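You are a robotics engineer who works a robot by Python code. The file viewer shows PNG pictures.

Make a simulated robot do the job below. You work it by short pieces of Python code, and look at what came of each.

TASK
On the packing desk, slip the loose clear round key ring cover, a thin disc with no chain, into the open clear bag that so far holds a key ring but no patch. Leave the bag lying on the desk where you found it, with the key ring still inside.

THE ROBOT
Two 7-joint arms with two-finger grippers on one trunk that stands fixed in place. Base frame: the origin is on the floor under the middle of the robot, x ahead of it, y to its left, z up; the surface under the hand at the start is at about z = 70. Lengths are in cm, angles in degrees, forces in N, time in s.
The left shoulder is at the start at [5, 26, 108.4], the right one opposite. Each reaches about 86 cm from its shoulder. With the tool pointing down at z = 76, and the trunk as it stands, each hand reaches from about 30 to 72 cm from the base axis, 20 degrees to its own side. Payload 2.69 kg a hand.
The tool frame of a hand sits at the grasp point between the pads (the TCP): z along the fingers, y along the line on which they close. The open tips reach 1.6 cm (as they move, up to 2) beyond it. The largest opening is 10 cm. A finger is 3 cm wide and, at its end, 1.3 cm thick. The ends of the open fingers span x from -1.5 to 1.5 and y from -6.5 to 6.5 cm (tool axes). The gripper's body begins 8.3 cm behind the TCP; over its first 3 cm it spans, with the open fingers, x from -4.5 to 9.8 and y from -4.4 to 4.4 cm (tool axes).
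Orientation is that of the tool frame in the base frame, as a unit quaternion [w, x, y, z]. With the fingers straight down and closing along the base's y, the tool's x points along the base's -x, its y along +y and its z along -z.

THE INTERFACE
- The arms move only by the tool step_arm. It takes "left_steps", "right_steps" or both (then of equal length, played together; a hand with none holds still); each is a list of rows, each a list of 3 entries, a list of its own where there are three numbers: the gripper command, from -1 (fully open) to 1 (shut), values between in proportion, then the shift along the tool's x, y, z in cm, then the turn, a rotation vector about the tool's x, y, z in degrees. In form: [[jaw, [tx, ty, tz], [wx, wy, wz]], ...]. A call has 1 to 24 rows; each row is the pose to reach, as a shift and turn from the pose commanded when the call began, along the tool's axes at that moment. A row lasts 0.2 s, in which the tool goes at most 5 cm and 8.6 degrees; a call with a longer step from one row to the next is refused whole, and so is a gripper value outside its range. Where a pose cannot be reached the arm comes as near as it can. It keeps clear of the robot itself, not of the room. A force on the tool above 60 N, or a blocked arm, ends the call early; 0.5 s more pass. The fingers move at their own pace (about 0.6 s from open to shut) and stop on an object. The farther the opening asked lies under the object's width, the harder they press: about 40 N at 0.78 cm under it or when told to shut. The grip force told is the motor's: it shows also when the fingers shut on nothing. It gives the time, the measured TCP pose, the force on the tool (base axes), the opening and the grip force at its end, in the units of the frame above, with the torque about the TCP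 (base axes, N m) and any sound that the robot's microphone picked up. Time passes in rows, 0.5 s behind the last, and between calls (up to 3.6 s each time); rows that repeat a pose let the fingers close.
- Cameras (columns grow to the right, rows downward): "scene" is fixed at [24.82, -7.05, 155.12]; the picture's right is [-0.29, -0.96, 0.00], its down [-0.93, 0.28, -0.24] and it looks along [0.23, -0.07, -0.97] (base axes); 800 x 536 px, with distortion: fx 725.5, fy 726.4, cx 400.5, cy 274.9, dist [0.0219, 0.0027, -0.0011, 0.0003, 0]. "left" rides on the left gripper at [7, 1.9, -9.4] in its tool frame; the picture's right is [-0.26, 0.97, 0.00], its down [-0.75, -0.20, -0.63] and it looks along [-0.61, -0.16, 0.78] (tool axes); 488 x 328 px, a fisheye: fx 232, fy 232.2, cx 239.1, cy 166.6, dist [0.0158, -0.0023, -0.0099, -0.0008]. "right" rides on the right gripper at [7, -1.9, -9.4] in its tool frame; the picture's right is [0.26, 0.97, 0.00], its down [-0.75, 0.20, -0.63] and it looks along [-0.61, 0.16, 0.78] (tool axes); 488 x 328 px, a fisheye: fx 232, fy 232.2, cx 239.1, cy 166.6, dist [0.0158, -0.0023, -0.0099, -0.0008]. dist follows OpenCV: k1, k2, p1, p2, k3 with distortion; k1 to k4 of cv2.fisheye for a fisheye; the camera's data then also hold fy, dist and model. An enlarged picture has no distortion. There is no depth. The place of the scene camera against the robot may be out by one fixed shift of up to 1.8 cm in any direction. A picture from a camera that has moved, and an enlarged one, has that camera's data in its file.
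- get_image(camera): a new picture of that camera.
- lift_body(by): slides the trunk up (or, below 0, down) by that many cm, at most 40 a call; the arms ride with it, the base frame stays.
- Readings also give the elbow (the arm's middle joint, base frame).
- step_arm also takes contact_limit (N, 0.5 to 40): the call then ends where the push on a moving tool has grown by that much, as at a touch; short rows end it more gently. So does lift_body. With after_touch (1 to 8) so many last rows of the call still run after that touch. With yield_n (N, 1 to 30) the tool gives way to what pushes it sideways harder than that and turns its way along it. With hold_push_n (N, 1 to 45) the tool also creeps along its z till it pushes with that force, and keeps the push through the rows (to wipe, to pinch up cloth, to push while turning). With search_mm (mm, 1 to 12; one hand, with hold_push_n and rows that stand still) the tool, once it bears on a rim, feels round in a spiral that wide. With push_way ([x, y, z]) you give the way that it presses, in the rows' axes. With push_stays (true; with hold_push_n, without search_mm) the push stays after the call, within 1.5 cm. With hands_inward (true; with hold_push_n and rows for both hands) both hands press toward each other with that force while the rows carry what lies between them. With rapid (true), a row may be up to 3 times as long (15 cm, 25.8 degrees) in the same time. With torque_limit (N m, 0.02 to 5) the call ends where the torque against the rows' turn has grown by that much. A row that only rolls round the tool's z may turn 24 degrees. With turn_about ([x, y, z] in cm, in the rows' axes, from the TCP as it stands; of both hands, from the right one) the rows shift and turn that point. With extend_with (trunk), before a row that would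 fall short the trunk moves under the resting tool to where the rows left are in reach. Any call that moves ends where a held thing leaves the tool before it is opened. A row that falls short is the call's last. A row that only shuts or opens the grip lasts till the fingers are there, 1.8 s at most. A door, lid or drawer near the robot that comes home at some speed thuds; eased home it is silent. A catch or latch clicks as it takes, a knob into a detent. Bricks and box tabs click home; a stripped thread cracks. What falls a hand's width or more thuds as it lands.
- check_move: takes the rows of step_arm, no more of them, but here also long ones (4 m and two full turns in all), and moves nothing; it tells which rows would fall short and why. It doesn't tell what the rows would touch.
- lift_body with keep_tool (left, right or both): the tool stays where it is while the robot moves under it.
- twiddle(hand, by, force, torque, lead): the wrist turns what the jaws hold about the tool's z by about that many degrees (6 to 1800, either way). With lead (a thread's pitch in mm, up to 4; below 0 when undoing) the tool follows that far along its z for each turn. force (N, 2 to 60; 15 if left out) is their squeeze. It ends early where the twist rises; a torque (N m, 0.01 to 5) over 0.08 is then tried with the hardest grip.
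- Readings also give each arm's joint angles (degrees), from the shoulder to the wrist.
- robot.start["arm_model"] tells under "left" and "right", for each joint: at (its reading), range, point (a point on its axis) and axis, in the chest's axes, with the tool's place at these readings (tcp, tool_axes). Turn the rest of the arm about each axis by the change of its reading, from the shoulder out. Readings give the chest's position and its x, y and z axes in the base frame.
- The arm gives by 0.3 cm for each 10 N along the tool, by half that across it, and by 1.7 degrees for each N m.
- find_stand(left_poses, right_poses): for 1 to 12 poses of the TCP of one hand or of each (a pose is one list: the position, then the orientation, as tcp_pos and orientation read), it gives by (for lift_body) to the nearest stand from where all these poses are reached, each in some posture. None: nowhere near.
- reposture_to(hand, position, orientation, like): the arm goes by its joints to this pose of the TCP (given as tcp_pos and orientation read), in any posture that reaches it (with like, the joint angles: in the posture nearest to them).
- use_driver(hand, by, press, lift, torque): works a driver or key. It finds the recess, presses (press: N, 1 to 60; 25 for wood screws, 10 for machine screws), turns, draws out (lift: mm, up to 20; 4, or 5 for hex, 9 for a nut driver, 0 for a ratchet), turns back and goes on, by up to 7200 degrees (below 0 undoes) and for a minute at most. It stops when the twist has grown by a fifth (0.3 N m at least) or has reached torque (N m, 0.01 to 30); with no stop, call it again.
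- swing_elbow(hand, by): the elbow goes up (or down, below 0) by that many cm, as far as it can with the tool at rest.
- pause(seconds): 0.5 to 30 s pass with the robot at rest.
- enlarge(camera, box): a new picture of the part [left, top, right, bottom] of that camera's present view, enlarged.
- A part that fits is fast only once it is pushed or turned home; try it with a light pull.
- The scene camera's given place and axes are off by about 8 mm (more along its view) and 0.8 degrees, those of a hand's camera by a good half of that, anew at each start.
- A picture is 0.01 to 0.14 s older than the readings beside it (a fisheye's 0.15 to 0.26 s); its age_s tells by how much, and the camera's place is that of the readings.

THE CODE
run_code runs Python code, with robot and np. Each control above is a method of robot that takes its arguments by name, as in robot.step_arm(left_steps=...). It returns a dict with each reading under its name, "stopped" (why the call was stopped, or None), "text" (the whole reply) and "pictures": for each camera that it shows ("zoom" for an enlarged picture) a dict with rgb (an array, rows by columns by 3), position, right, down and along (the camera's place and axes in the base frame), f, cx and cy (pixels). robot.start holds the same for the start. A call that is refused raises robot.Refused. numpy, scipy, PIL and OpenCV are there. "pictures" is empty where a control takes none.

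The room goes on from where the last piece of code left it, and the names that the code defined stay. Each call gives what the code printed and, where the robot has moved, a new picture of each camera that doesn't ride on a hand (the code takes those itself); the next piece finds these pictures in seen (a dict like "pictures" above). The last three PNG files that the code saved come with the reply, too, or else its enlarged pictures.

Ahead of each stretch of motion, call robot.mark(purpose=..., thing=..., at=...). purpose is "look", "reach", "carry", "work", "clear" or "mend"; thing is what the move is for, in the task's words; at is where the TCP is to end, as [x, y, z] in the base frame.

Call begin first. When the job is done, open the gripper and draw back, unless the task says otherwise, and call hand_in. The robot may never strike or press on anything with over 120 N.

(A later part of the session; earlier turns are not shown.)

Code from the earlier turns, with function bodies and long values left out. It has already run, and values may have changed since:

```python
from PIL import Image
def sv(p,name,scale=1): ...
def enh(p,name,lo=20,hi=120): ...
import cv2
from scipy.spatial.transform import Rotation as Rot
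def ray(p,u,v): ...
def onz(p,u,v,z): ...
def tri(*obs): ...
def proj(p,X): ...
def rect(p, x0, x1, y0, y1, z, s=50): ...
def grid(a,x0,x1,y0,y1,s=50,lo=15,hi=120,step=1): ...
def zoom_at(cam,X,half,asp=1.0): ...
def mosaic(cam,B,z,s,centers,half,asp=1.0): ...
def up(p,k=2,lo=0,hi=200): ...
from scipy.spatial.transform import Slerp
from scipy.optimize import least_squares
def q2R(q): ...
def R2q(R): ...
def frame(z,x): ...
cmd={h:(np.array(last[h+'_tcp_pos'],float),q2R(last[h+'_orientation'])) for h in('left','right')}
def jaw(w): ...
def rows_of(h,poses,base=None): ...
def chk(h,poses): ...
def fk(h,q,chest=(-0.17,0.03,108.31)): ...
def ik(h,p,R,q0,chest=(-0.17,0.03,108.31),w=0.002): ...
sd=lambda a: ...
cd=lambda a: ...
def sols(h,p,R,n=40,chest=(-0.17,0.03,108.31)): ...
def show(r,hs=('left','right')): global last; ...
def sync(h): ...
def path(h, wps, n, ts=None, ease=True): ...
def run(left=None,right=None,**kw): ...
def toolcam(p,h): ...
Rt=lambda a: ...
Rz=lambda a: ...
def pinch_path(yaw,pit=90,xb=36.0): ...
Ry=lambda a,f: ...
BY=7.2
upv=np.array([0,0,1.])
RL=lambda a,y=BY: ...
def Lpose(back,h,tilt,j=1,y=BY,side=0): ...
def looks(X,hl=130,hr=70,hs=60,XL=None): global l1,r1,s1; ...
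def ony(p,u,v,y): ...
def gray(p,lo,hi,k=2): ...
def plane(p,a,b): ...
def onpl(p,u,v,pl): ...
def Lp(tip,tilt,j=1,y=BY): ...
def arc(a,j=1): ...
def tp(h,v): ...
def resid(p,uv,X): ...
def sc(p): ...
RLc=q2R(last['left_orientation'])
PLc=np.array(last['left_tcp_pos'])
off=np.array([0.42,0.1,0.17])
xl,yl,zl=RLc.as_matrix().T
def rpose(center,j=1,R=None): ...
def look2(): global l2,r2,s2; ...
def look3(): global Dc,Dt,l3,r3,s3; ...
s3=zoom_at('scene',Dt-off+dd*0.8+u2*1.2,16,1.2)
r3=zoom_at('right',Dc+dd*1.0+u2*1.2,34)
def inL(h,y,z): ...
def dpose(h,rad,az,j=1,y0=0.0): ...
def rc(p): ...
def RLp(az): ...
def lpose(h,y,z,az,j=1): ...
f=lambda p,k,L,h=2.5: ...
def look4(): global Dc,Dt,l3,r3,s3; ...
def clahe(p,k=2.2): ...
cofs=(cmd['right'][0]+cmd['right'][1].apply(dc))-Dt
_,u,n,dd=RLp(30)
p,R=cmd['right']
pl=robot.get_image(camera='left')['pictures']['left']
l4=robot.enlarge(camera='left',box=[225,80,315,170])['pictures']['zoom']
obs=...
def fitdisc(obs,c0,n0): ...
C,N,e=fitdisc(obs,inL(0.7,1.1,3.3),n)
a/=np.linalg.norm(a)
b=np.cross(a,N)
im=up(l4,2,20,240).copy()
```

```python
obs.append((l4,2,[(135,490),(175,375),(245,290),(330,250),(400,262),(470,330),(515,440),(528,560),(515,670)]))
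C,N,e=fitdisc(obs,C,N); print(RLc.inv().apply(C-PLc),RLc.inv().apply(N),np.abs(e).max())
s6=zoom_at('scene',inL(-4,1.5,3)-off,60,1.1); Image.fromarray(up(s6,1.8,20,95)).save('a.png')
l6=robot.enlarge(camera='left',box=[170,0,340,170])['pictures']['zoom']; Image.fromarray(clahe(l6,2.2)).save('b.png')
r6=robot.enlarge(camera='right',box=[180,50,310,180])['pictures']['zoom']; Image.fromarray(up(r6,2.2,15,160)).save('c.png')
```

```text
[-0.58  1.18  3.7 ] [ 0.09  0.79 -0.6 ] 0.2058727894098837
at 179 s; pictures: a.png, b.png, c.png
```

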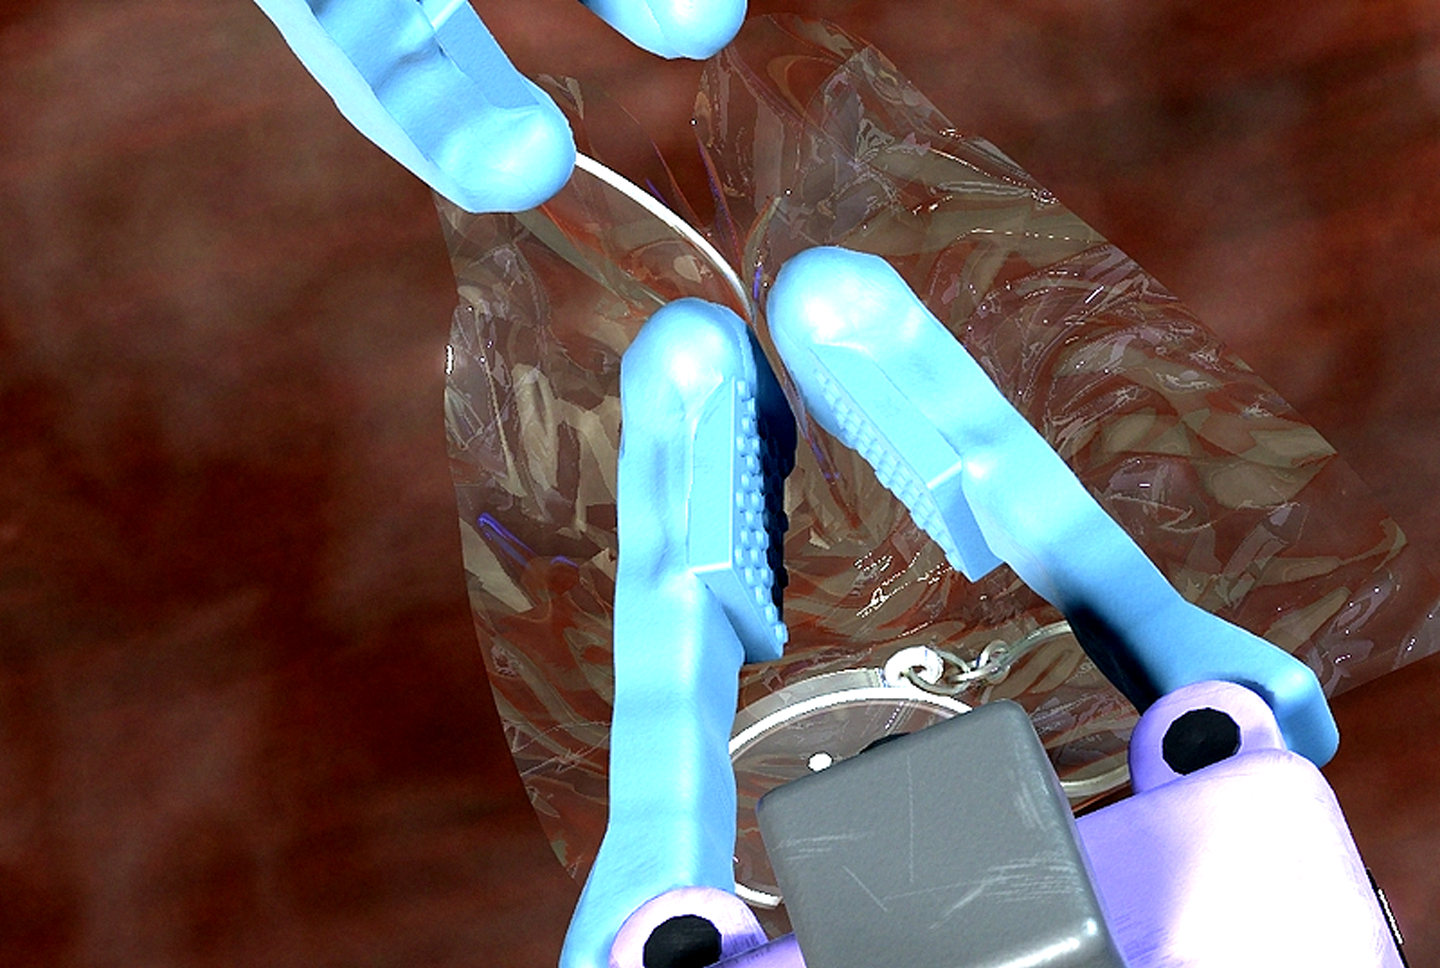

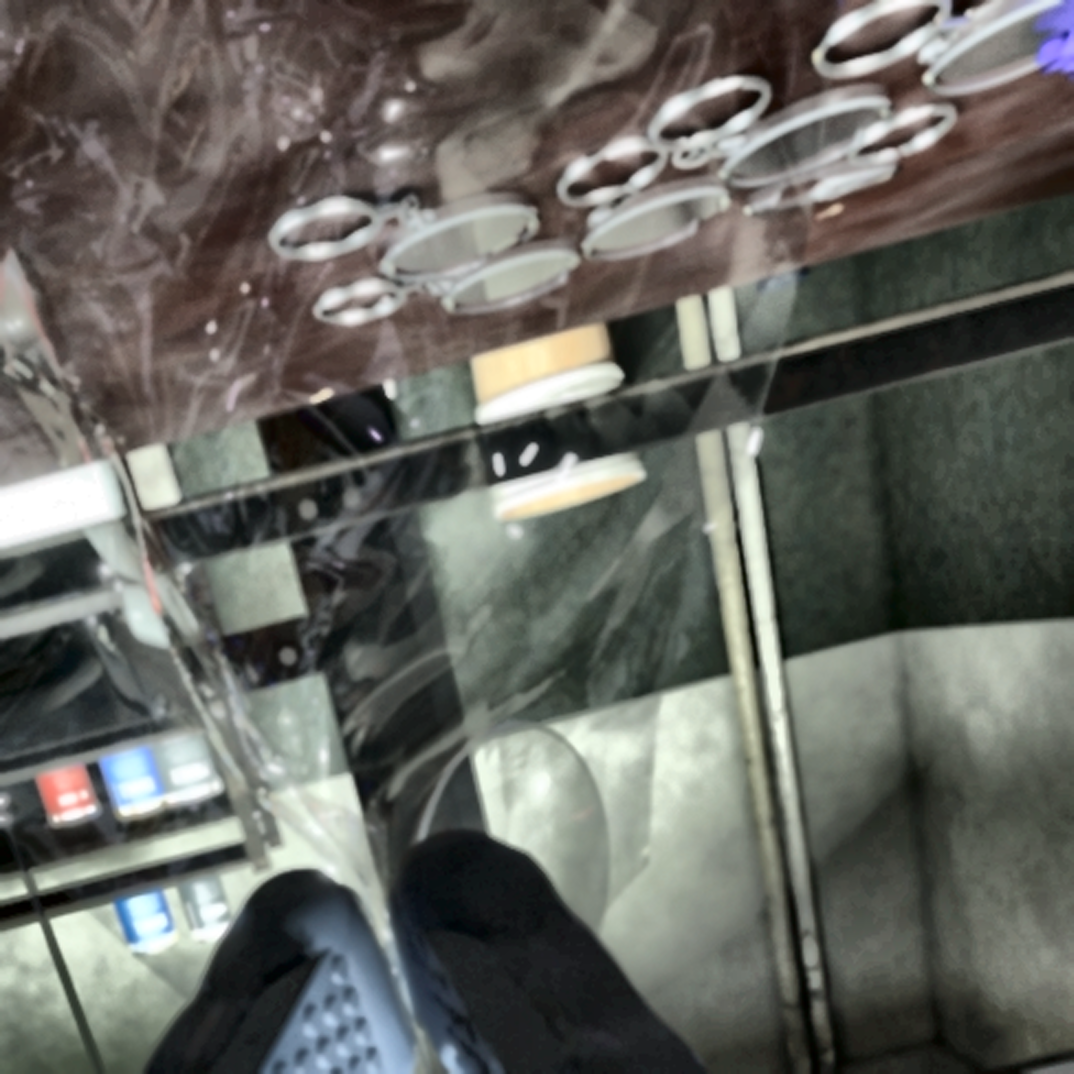

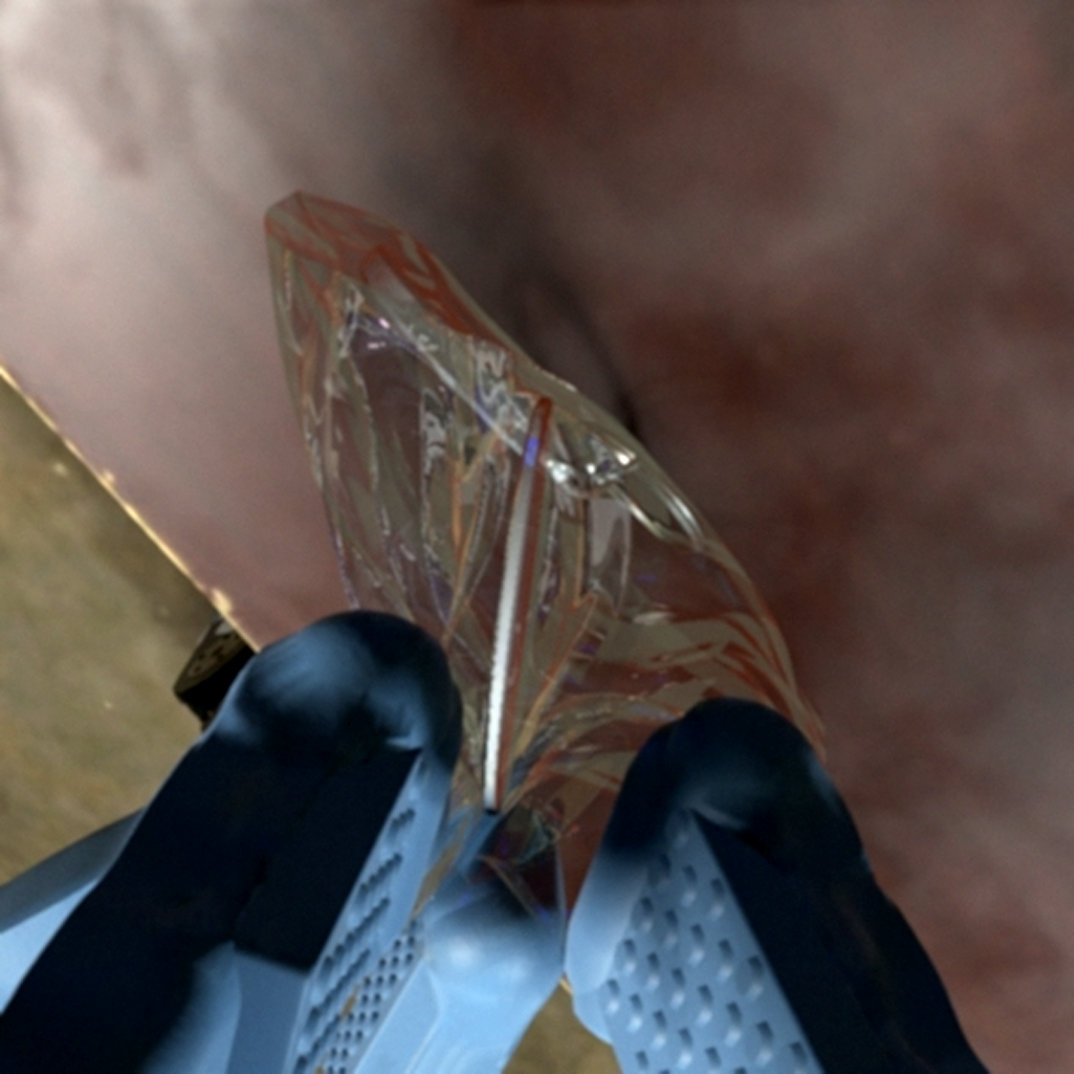

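```python
Rp=cmd['right'][1]; sgn=np.sign(Rp.as_matrix()[:,1]@n); sph=np.array([-0.9,0.65*sgn+0.25,1.25]); print(sgn,RLc.inv().apply(cmd['right'][0]+Rp.apply(sph)-cofs-PLc))
def spose(h,y,z,j=1,R=None):
    R=Rp if R is None else R
    return (inL(h,y,z)+cofs-R.apply(sph),R,j)
PR=path('right',[spose(4.2,0.2,5.0),spose(2.6,-0.1,5.7),spose(1.2,0.1,5.6),spose(1.0,1.3,5.2),spose(1.0,2.3,4.6),spose(1.0,3.0,3.8)],16,ts=[0.2,0.34,0.46,0.62,0.8,1])
c=chk('right',PR)
if 'short' not in c['text']:
    robot.mark(purpose='work',thing='open clear bag',at=[float(a) for a in PR[-1][0]])
    r=run(right=PR)
    def look5():
        global s6,l6,r6
        s6=zoom_at('scene',inL(-4,1.5,3)-off,65,1.1); Image.fromarray(up(s6,1.6,20,105)).save('a.png')
        l6=robot.enlarge(camera='left',box=[150,0,350,200])['pictures']['zoom']; Image.fromarray(clahe(l6,2.2)).save('b.png')
        r6=robot.enlarge(camera='right',box=[170,60,350,240])['pictures']['zoom']; Image.fromarray(up(r6,2.2,15,160)).save('c.png')
    look5()
```

```text
-1.0 [-4.94  0.88  2.51]
every row is in reach
t 182.1 stopped None
right [54.46, 4.04, 85.66] z [-0.22  0.11 -0.97] F [0.1, -0.8, 0.4] w 0.03 g 37.8 q [86.5, -2.7, -89.4, 49.6, 101.0, -90.9, -162.8]
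["right joints allow a turn about the tool's z of: [340.0, -10.0]", 'chest position: [0.07, -0.01, 108.49]']
at 185 s; pictures: scene, a.png, b.png, c.png
```

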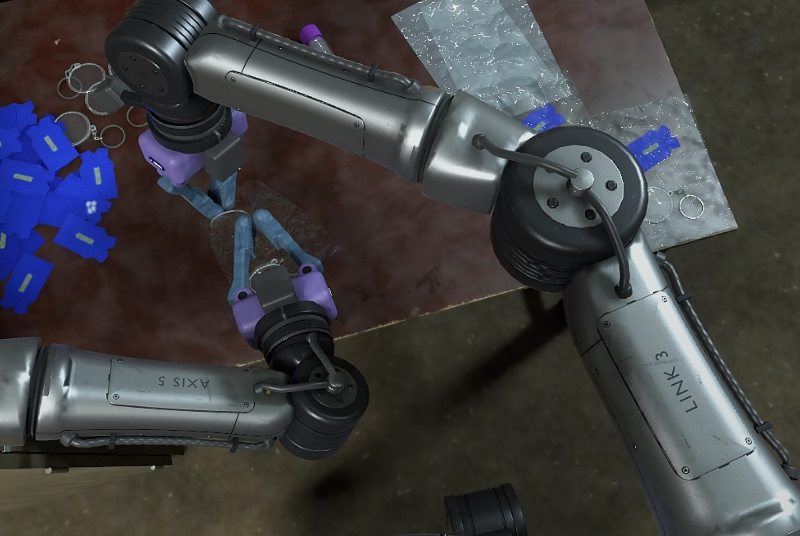

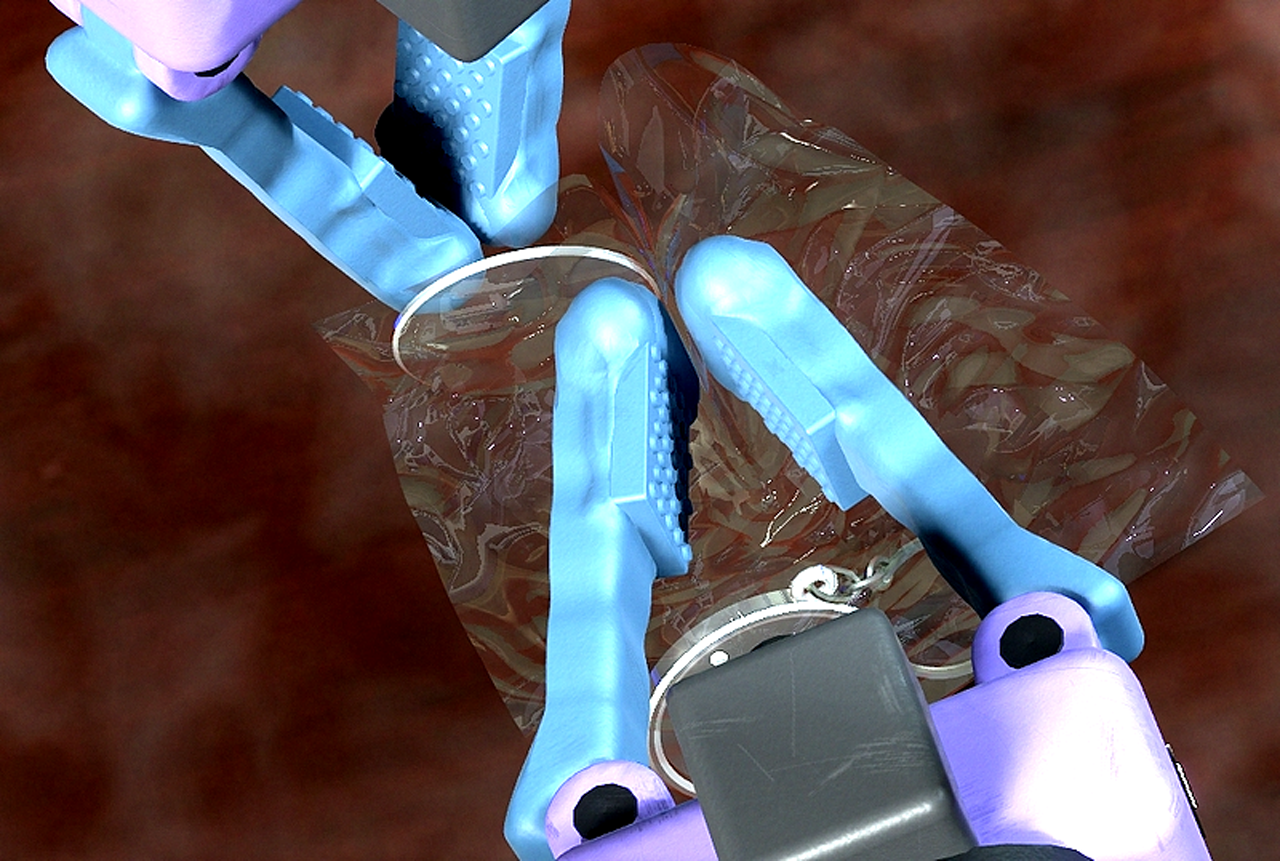

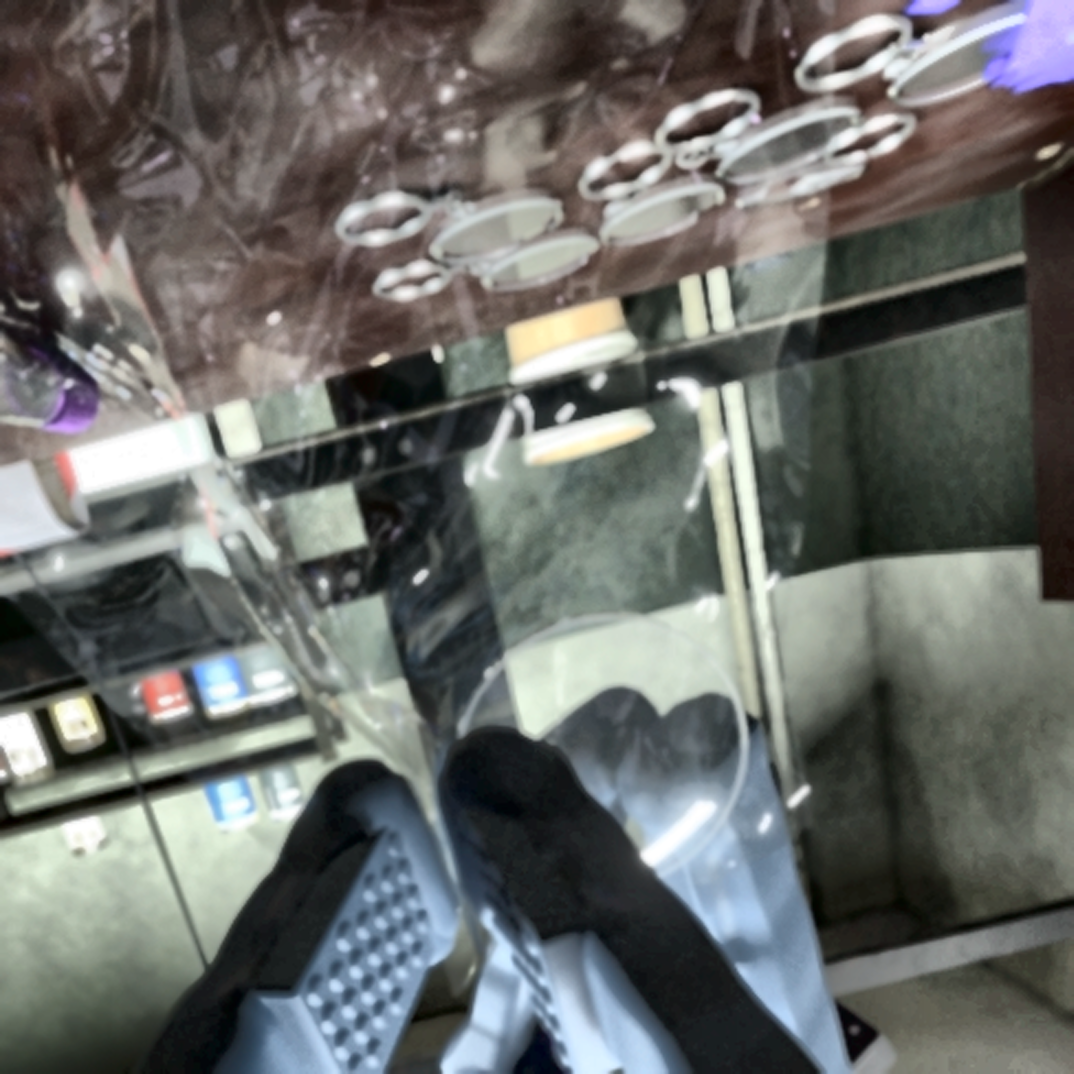

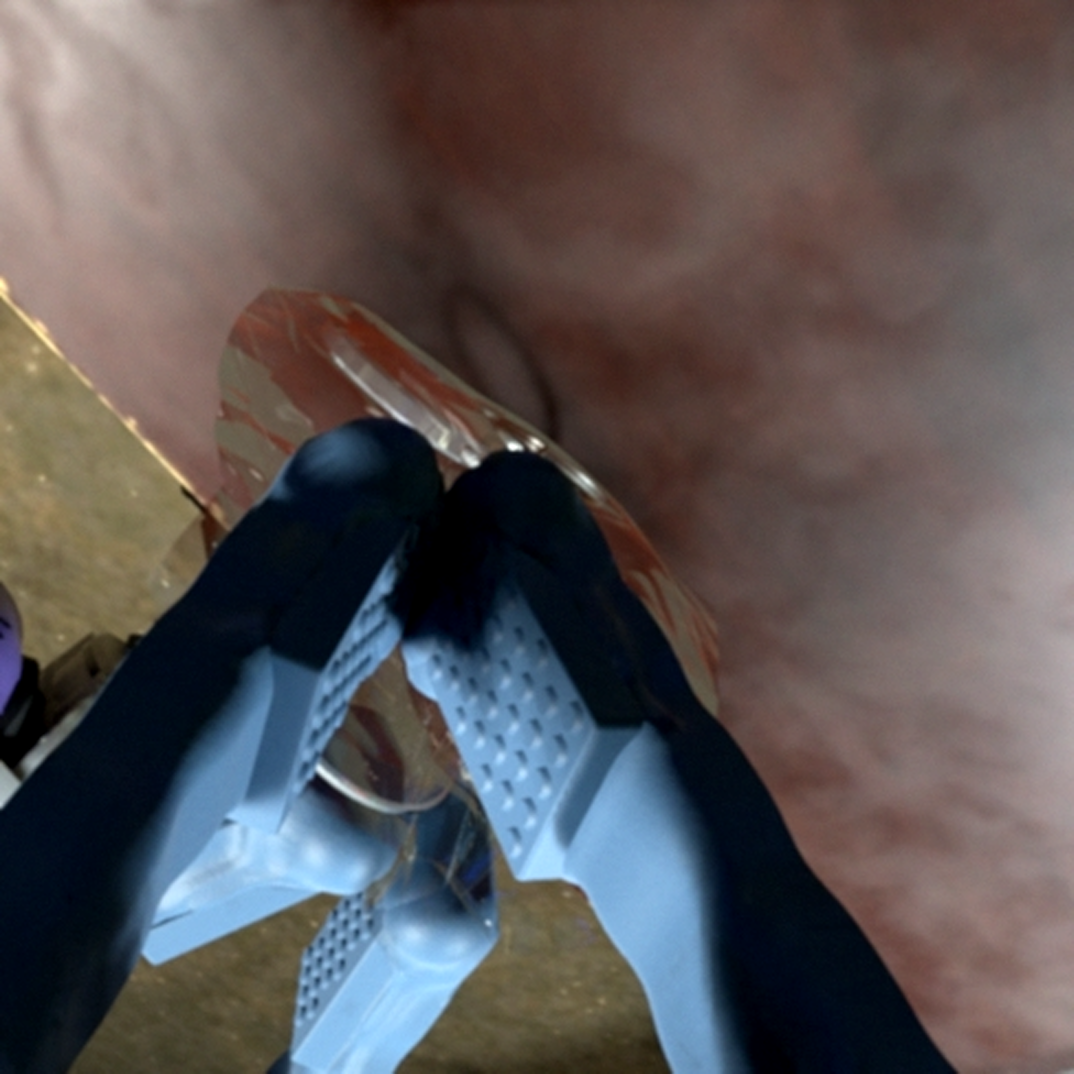

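```python
obs=[(sc(s6),1.6,[(397,350),(420,295),(480,265),(560,250),(625,260),(655,285),(410,375)]),(l6,2.2,[(462,720),(510,655),(610,620),(700,655),(743,740),(720,820),(660,865)])]
C,N,e=fitdisc(obs,inL(0.5,2.2,2.5),RLp(80)[2]); print(RLc.inv().apply(C-PLc),RLc.inv().apply(N),np.abs(e).max())
s7=zoom_at('scene',C-off,28,1.2); Image.fromarray(up(s7,1.8,22,100)).save('a.png')
l7=zoom_at('left',C,60); Image.fromarray(up(l7,2.2,0,220)).save('b.png')
```

```text
[-0.05  2.01  2.46] [ 0.1   0.12 -0.99] 0.17702830483999416
at 185 s; pictures: a.png, b.png
```

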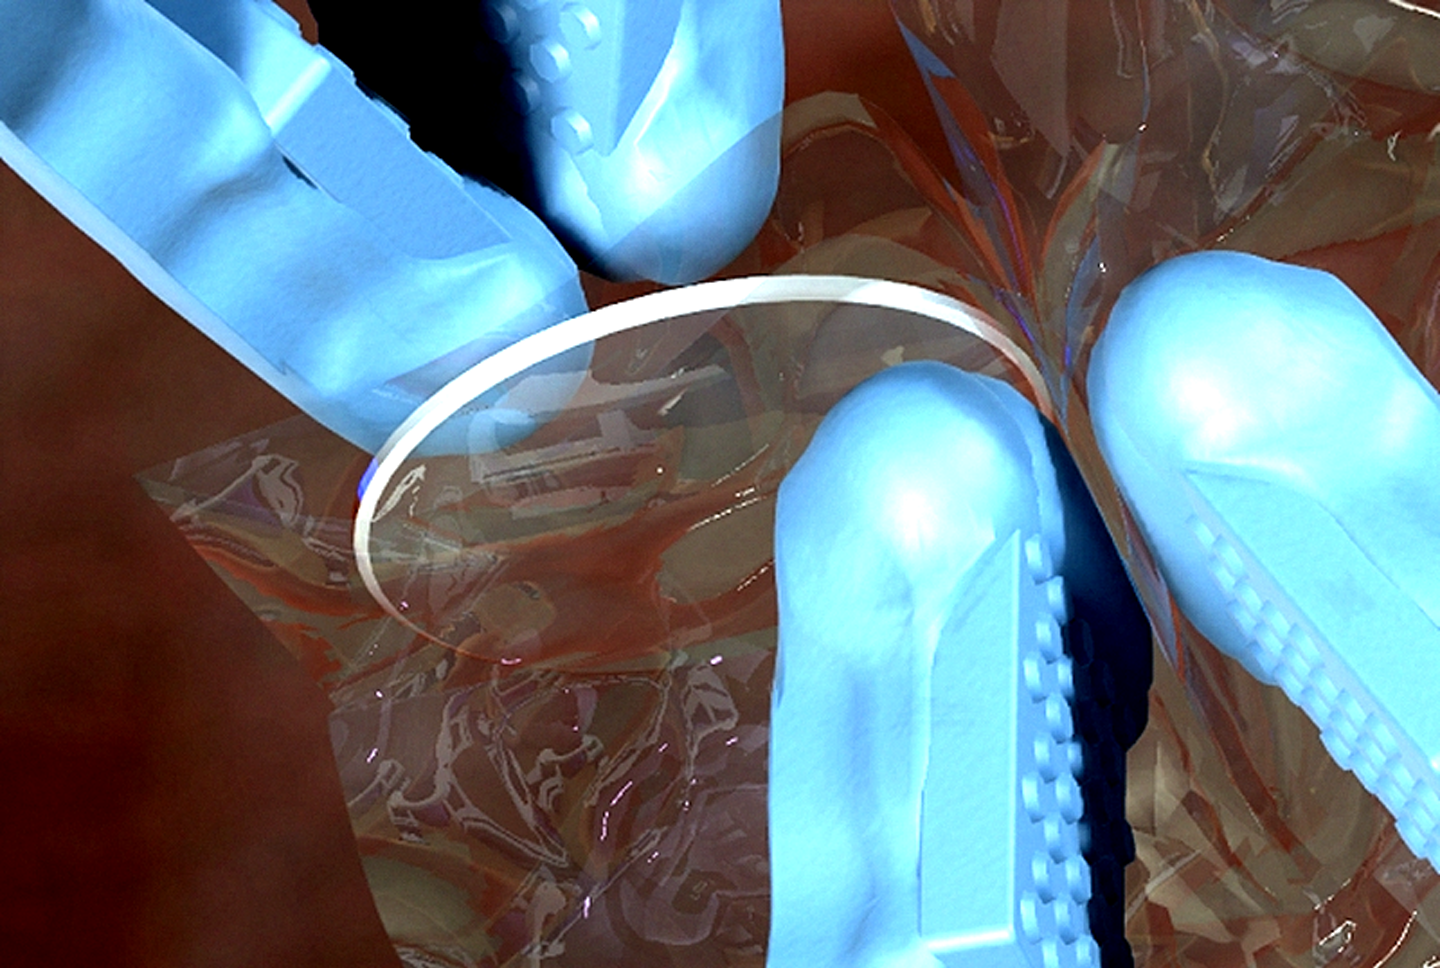

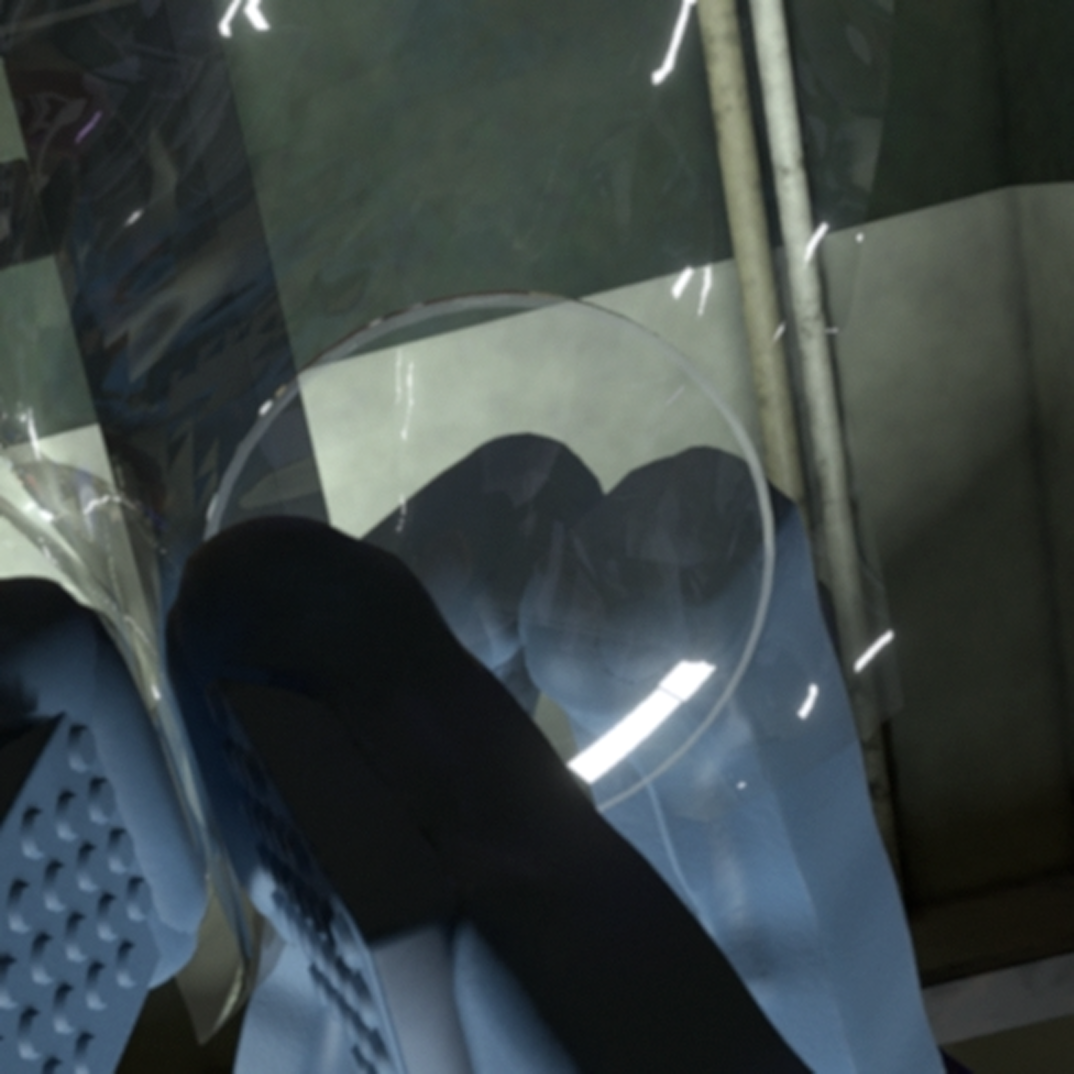

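```python
r=run(right=[spose(0.9,2.7,6.6),spose(1.2,2.4,7.6)])
look5()
```

```text
t 186.2 stopped None
right [57.58, 3.8, 84.53] z [-0.22  0.12 -0.97] F [-0.3, 0.1, -1.0] w 0.03 g 37.7 q [83.1, -10.0, -79.9, 32.4, 90.5, -95.3, -172.5]
['right hand out of reach, approached as far as the arm can: row 2 (row 2: joint 7 at its end (1 is at the shoulder); short by 0.6 cm and 0.0 degrees)', "right joints allow a turn about the tool's z of: [340.0, 0.0]", 'chest position: [0.1, 0.03, 108.26]']
at 186 s; pictures: scene, a.png, b.png, c.png
```

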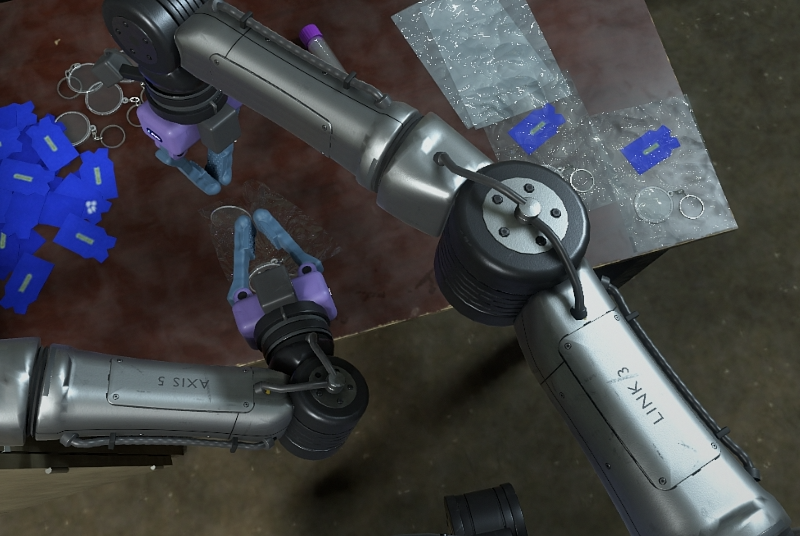

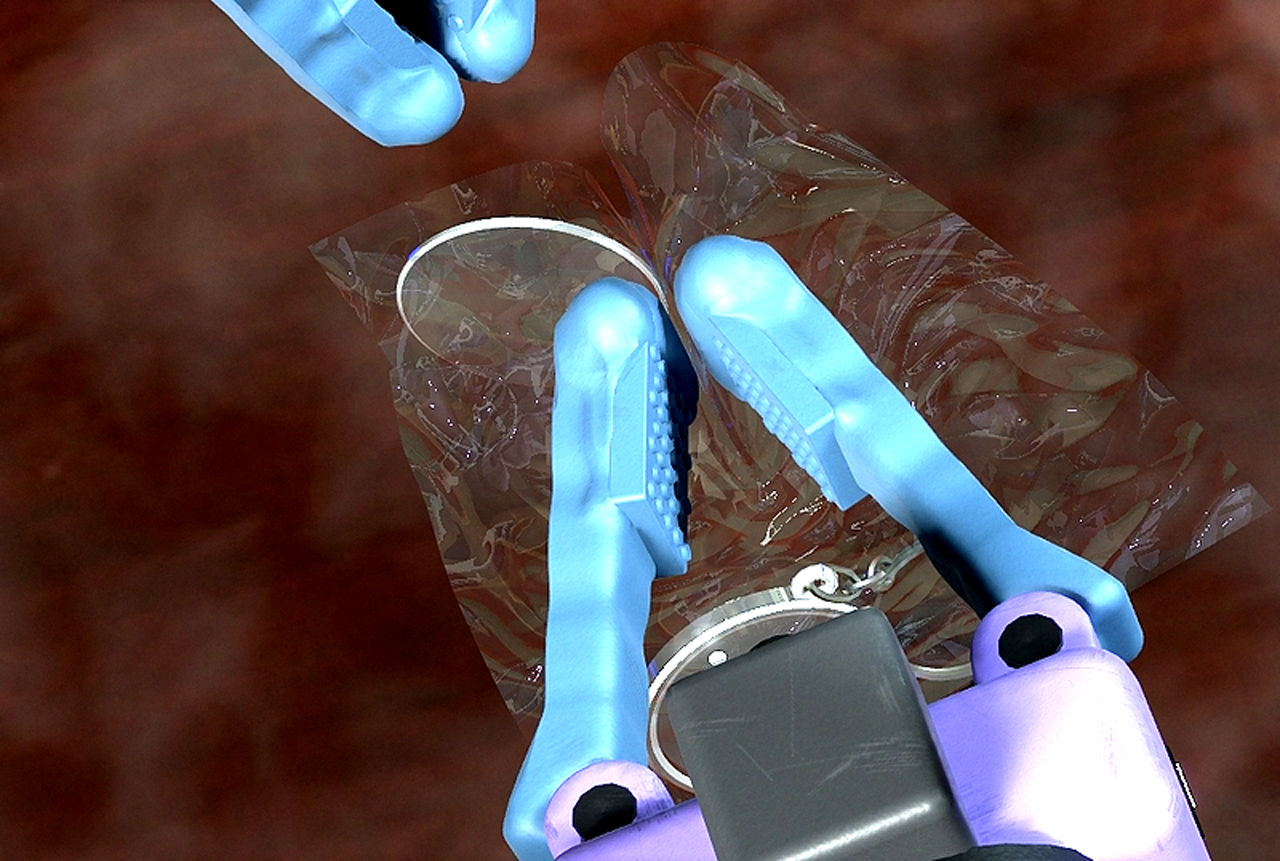

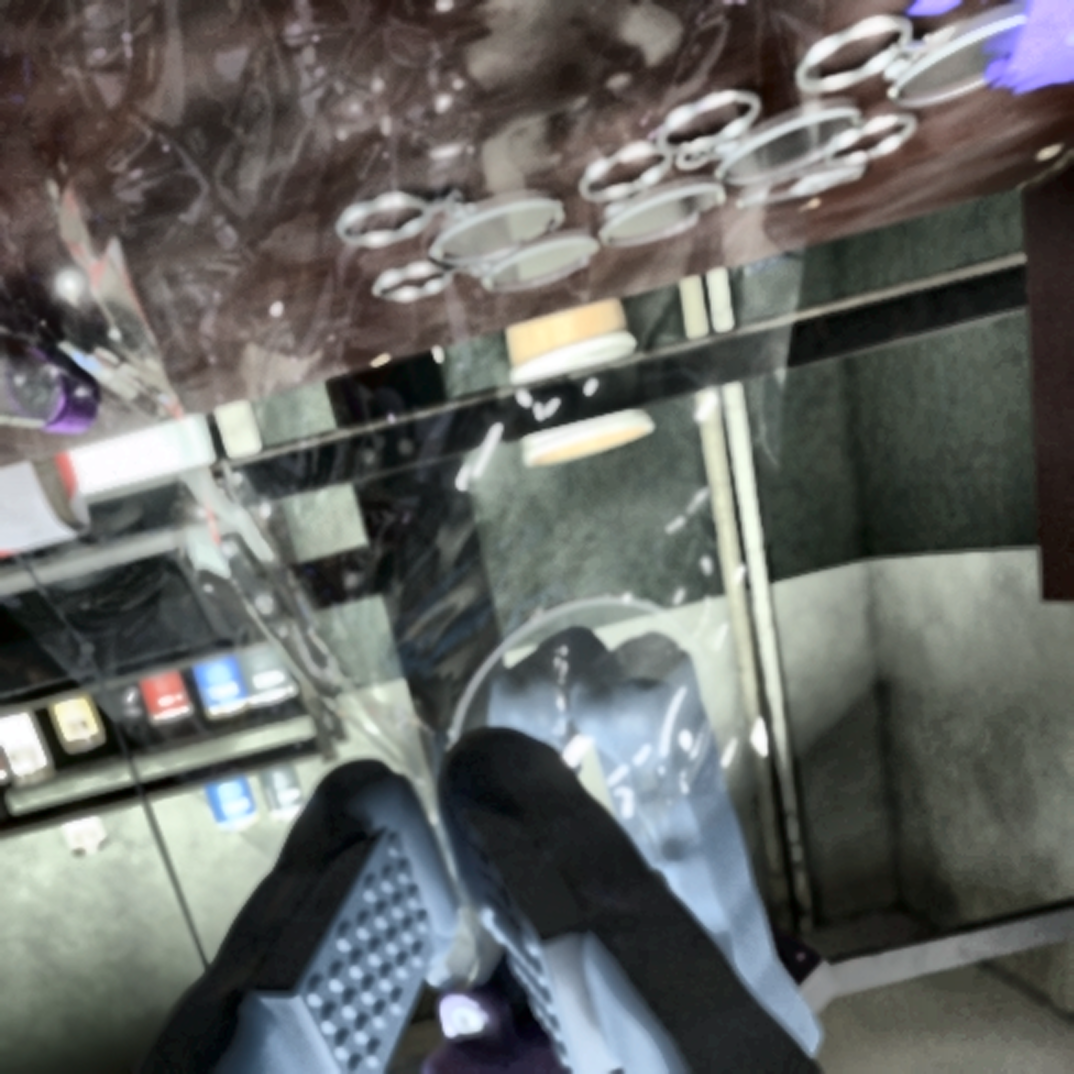

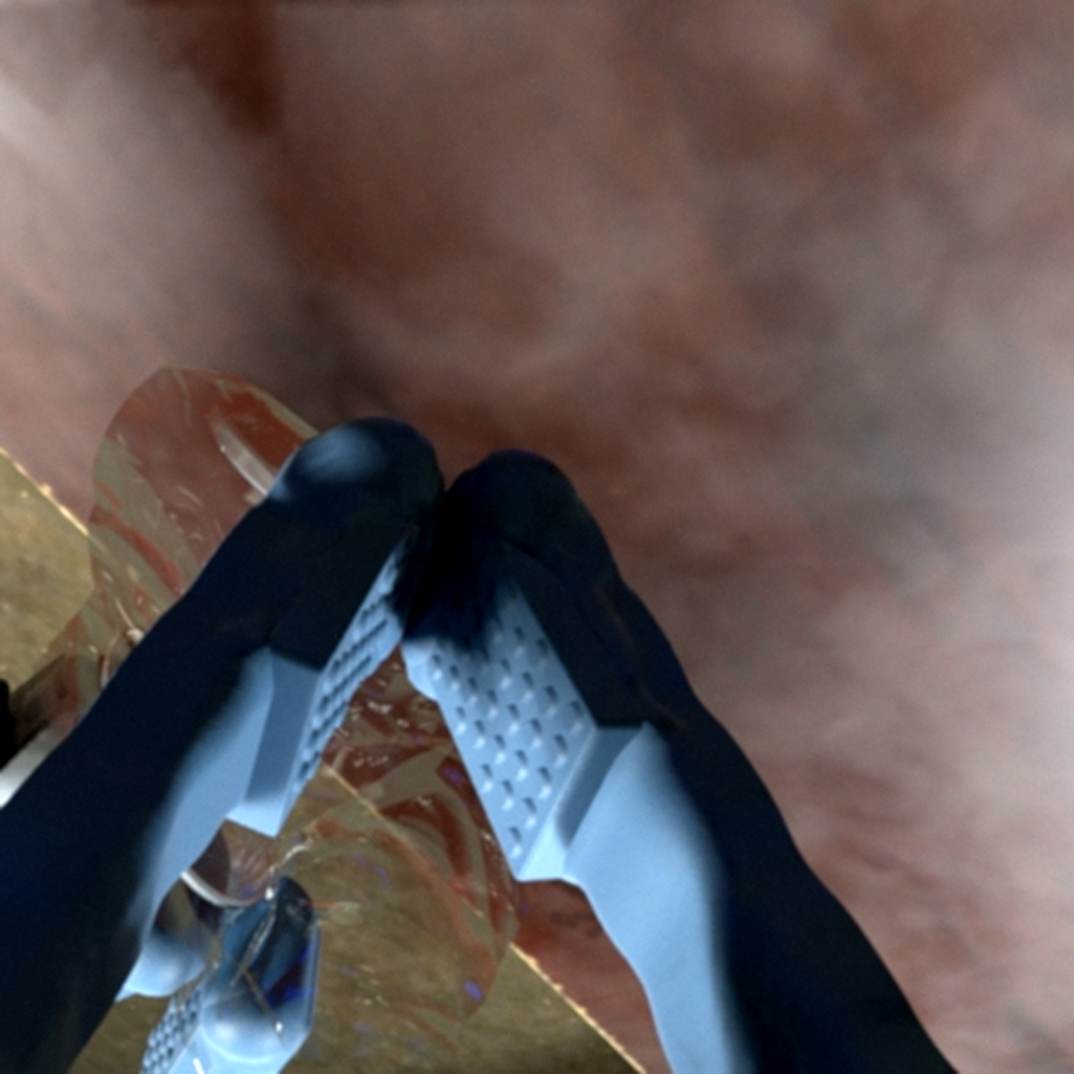

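```python
sync('right')
pL,RLk=cmd['left']; xk=RLk.as_matrix()[:,0]
PL=[(pL-xk*t,RLk,1) for t in (4.5,0,4.5,0,4.5,0,0)]
c=chk('left',PL)
robot.mark(purpose='work',thing='open clear bag',at=[float(a) for a in pL])
if 'short' not in c['text']:
    r=run(left=PL)
    look5()
```

```text
every row is in reach
t 187.9 stopped None
left [49.96, 0.93, 84.97] z [ 0.94  0.11 -0.32] F [-0.1, 0.6, -0.1] w 0.16 g 40.0 q [84.8, 5.0, -115.6, 108.6, 13.5, -103.9, 120.3]
["left joints allow a turn about the tool's z of: [330.0, -110.0]", 'chest position: [-0.09, 0.06, 108.29]']
at 188 s; pictures: scene, a.png, b.png, c.png
```

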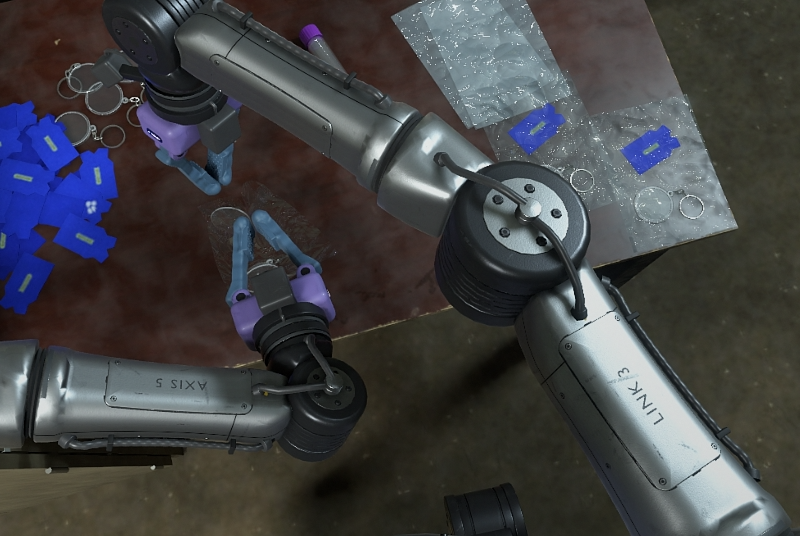

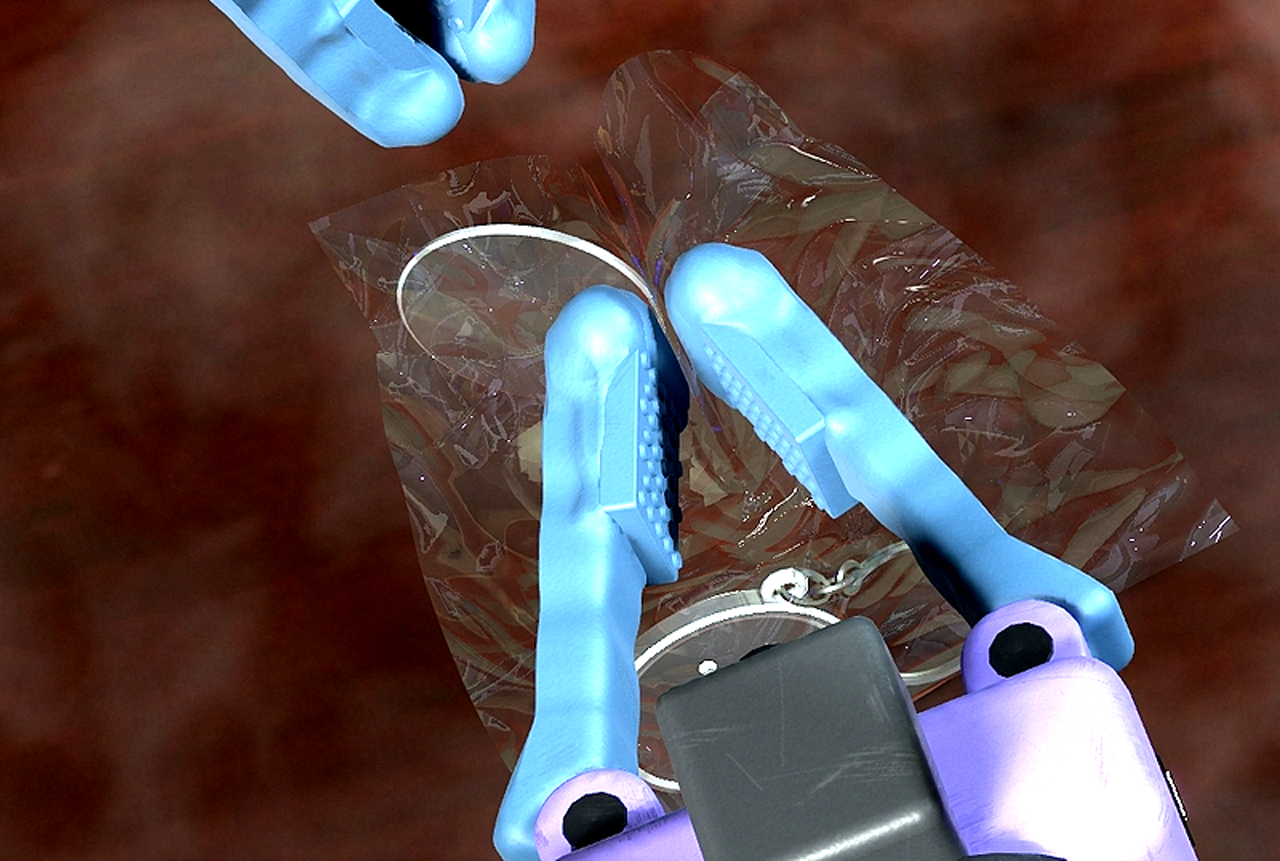

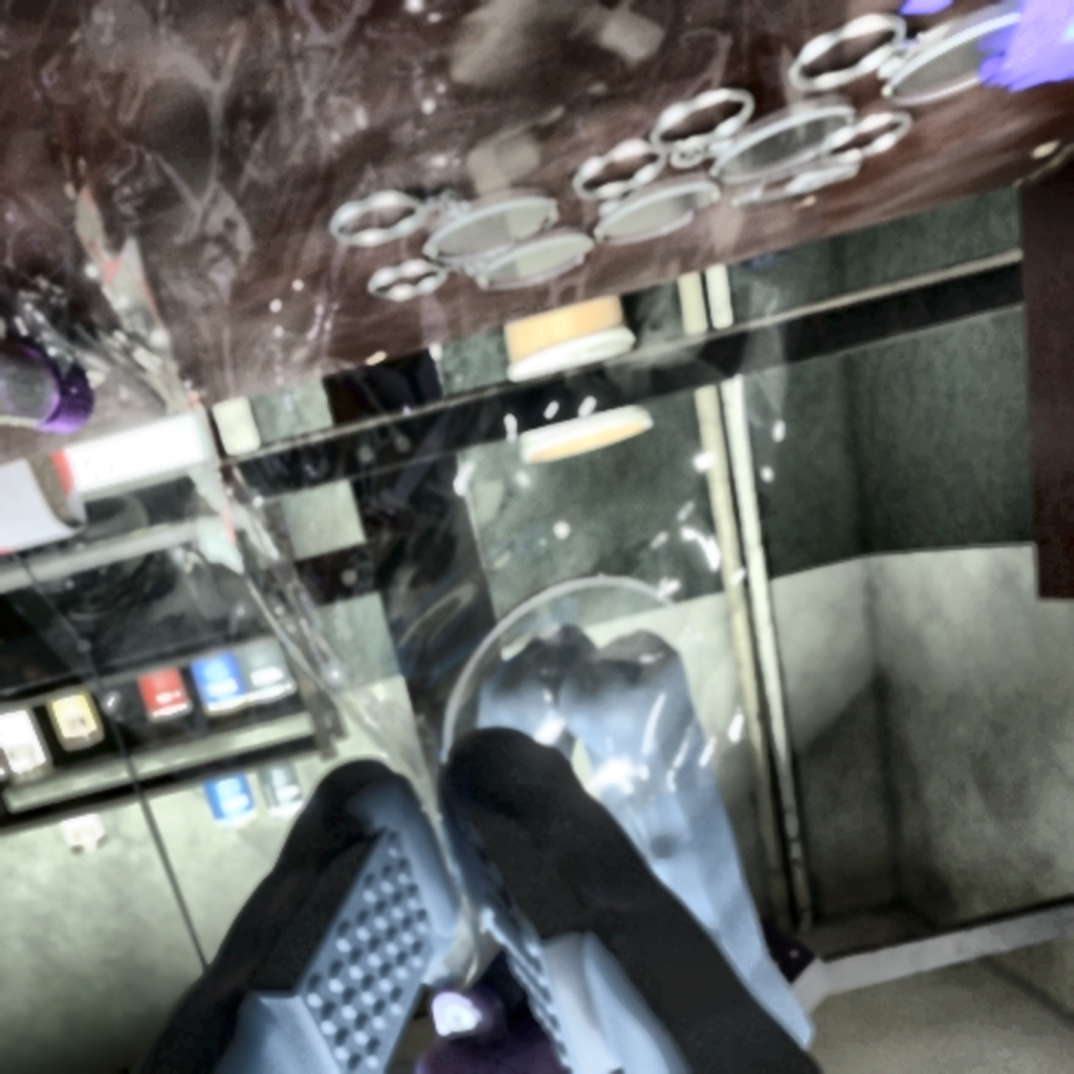

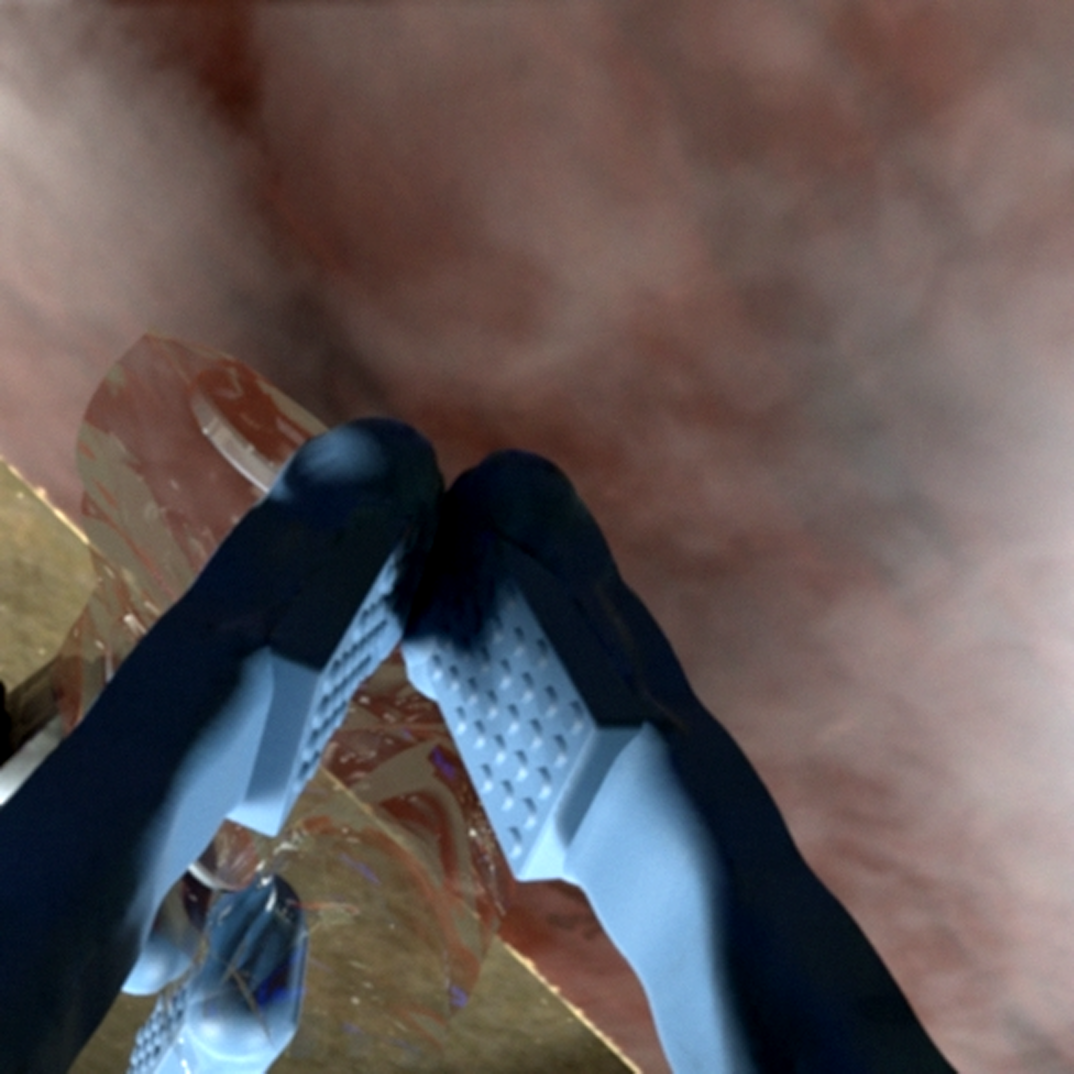

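```python
Rside=Rz(BY)*frame((0,sd(30),-cd(30)),(0,-1,0))
sl=Slerp([0,1],Rot.concatenate([cmd['right'][1],Rside]))
PR=path('right',[((57.3,1.5,90.5),sl(0.2),0.3),((55,-17,86),Rside,-1)],18,ts=[0.28,1])
c=chk('right',PR)
if 'short' not in c['text']:
    robot.mark(purpose='clear',thing='open clear bag',at=[55,-17,86])
    r=run(right=PR)
    PL=[(pL+upv*t,RLk,1) for t in (4,9,12.5,1.5,12.5,1.5,10,6,2.5,1.5)]
    c=chk('left',PL)
    if 'short' not in c['text']:
        robot.mark(purpose='work',thing='open clear bag',at=[float(a) for a in PL[-1][0]])
        r=run(left=PL,rapid=True)
        look5()
```

```text
every row is in reach
Traceback (most recent call last):
  File "code65", line 8, in <module>
    r=run(right=PR)
  File "code13", line 19, in run
    r=robot.step_arm(**a,**kw); hs=[h for h,P in(('left',left),('right',right)) if P]; show(r,hs)
Refused: row 8 steps farther than a row can; nothing moved
at 188 s; pictures: scene
```

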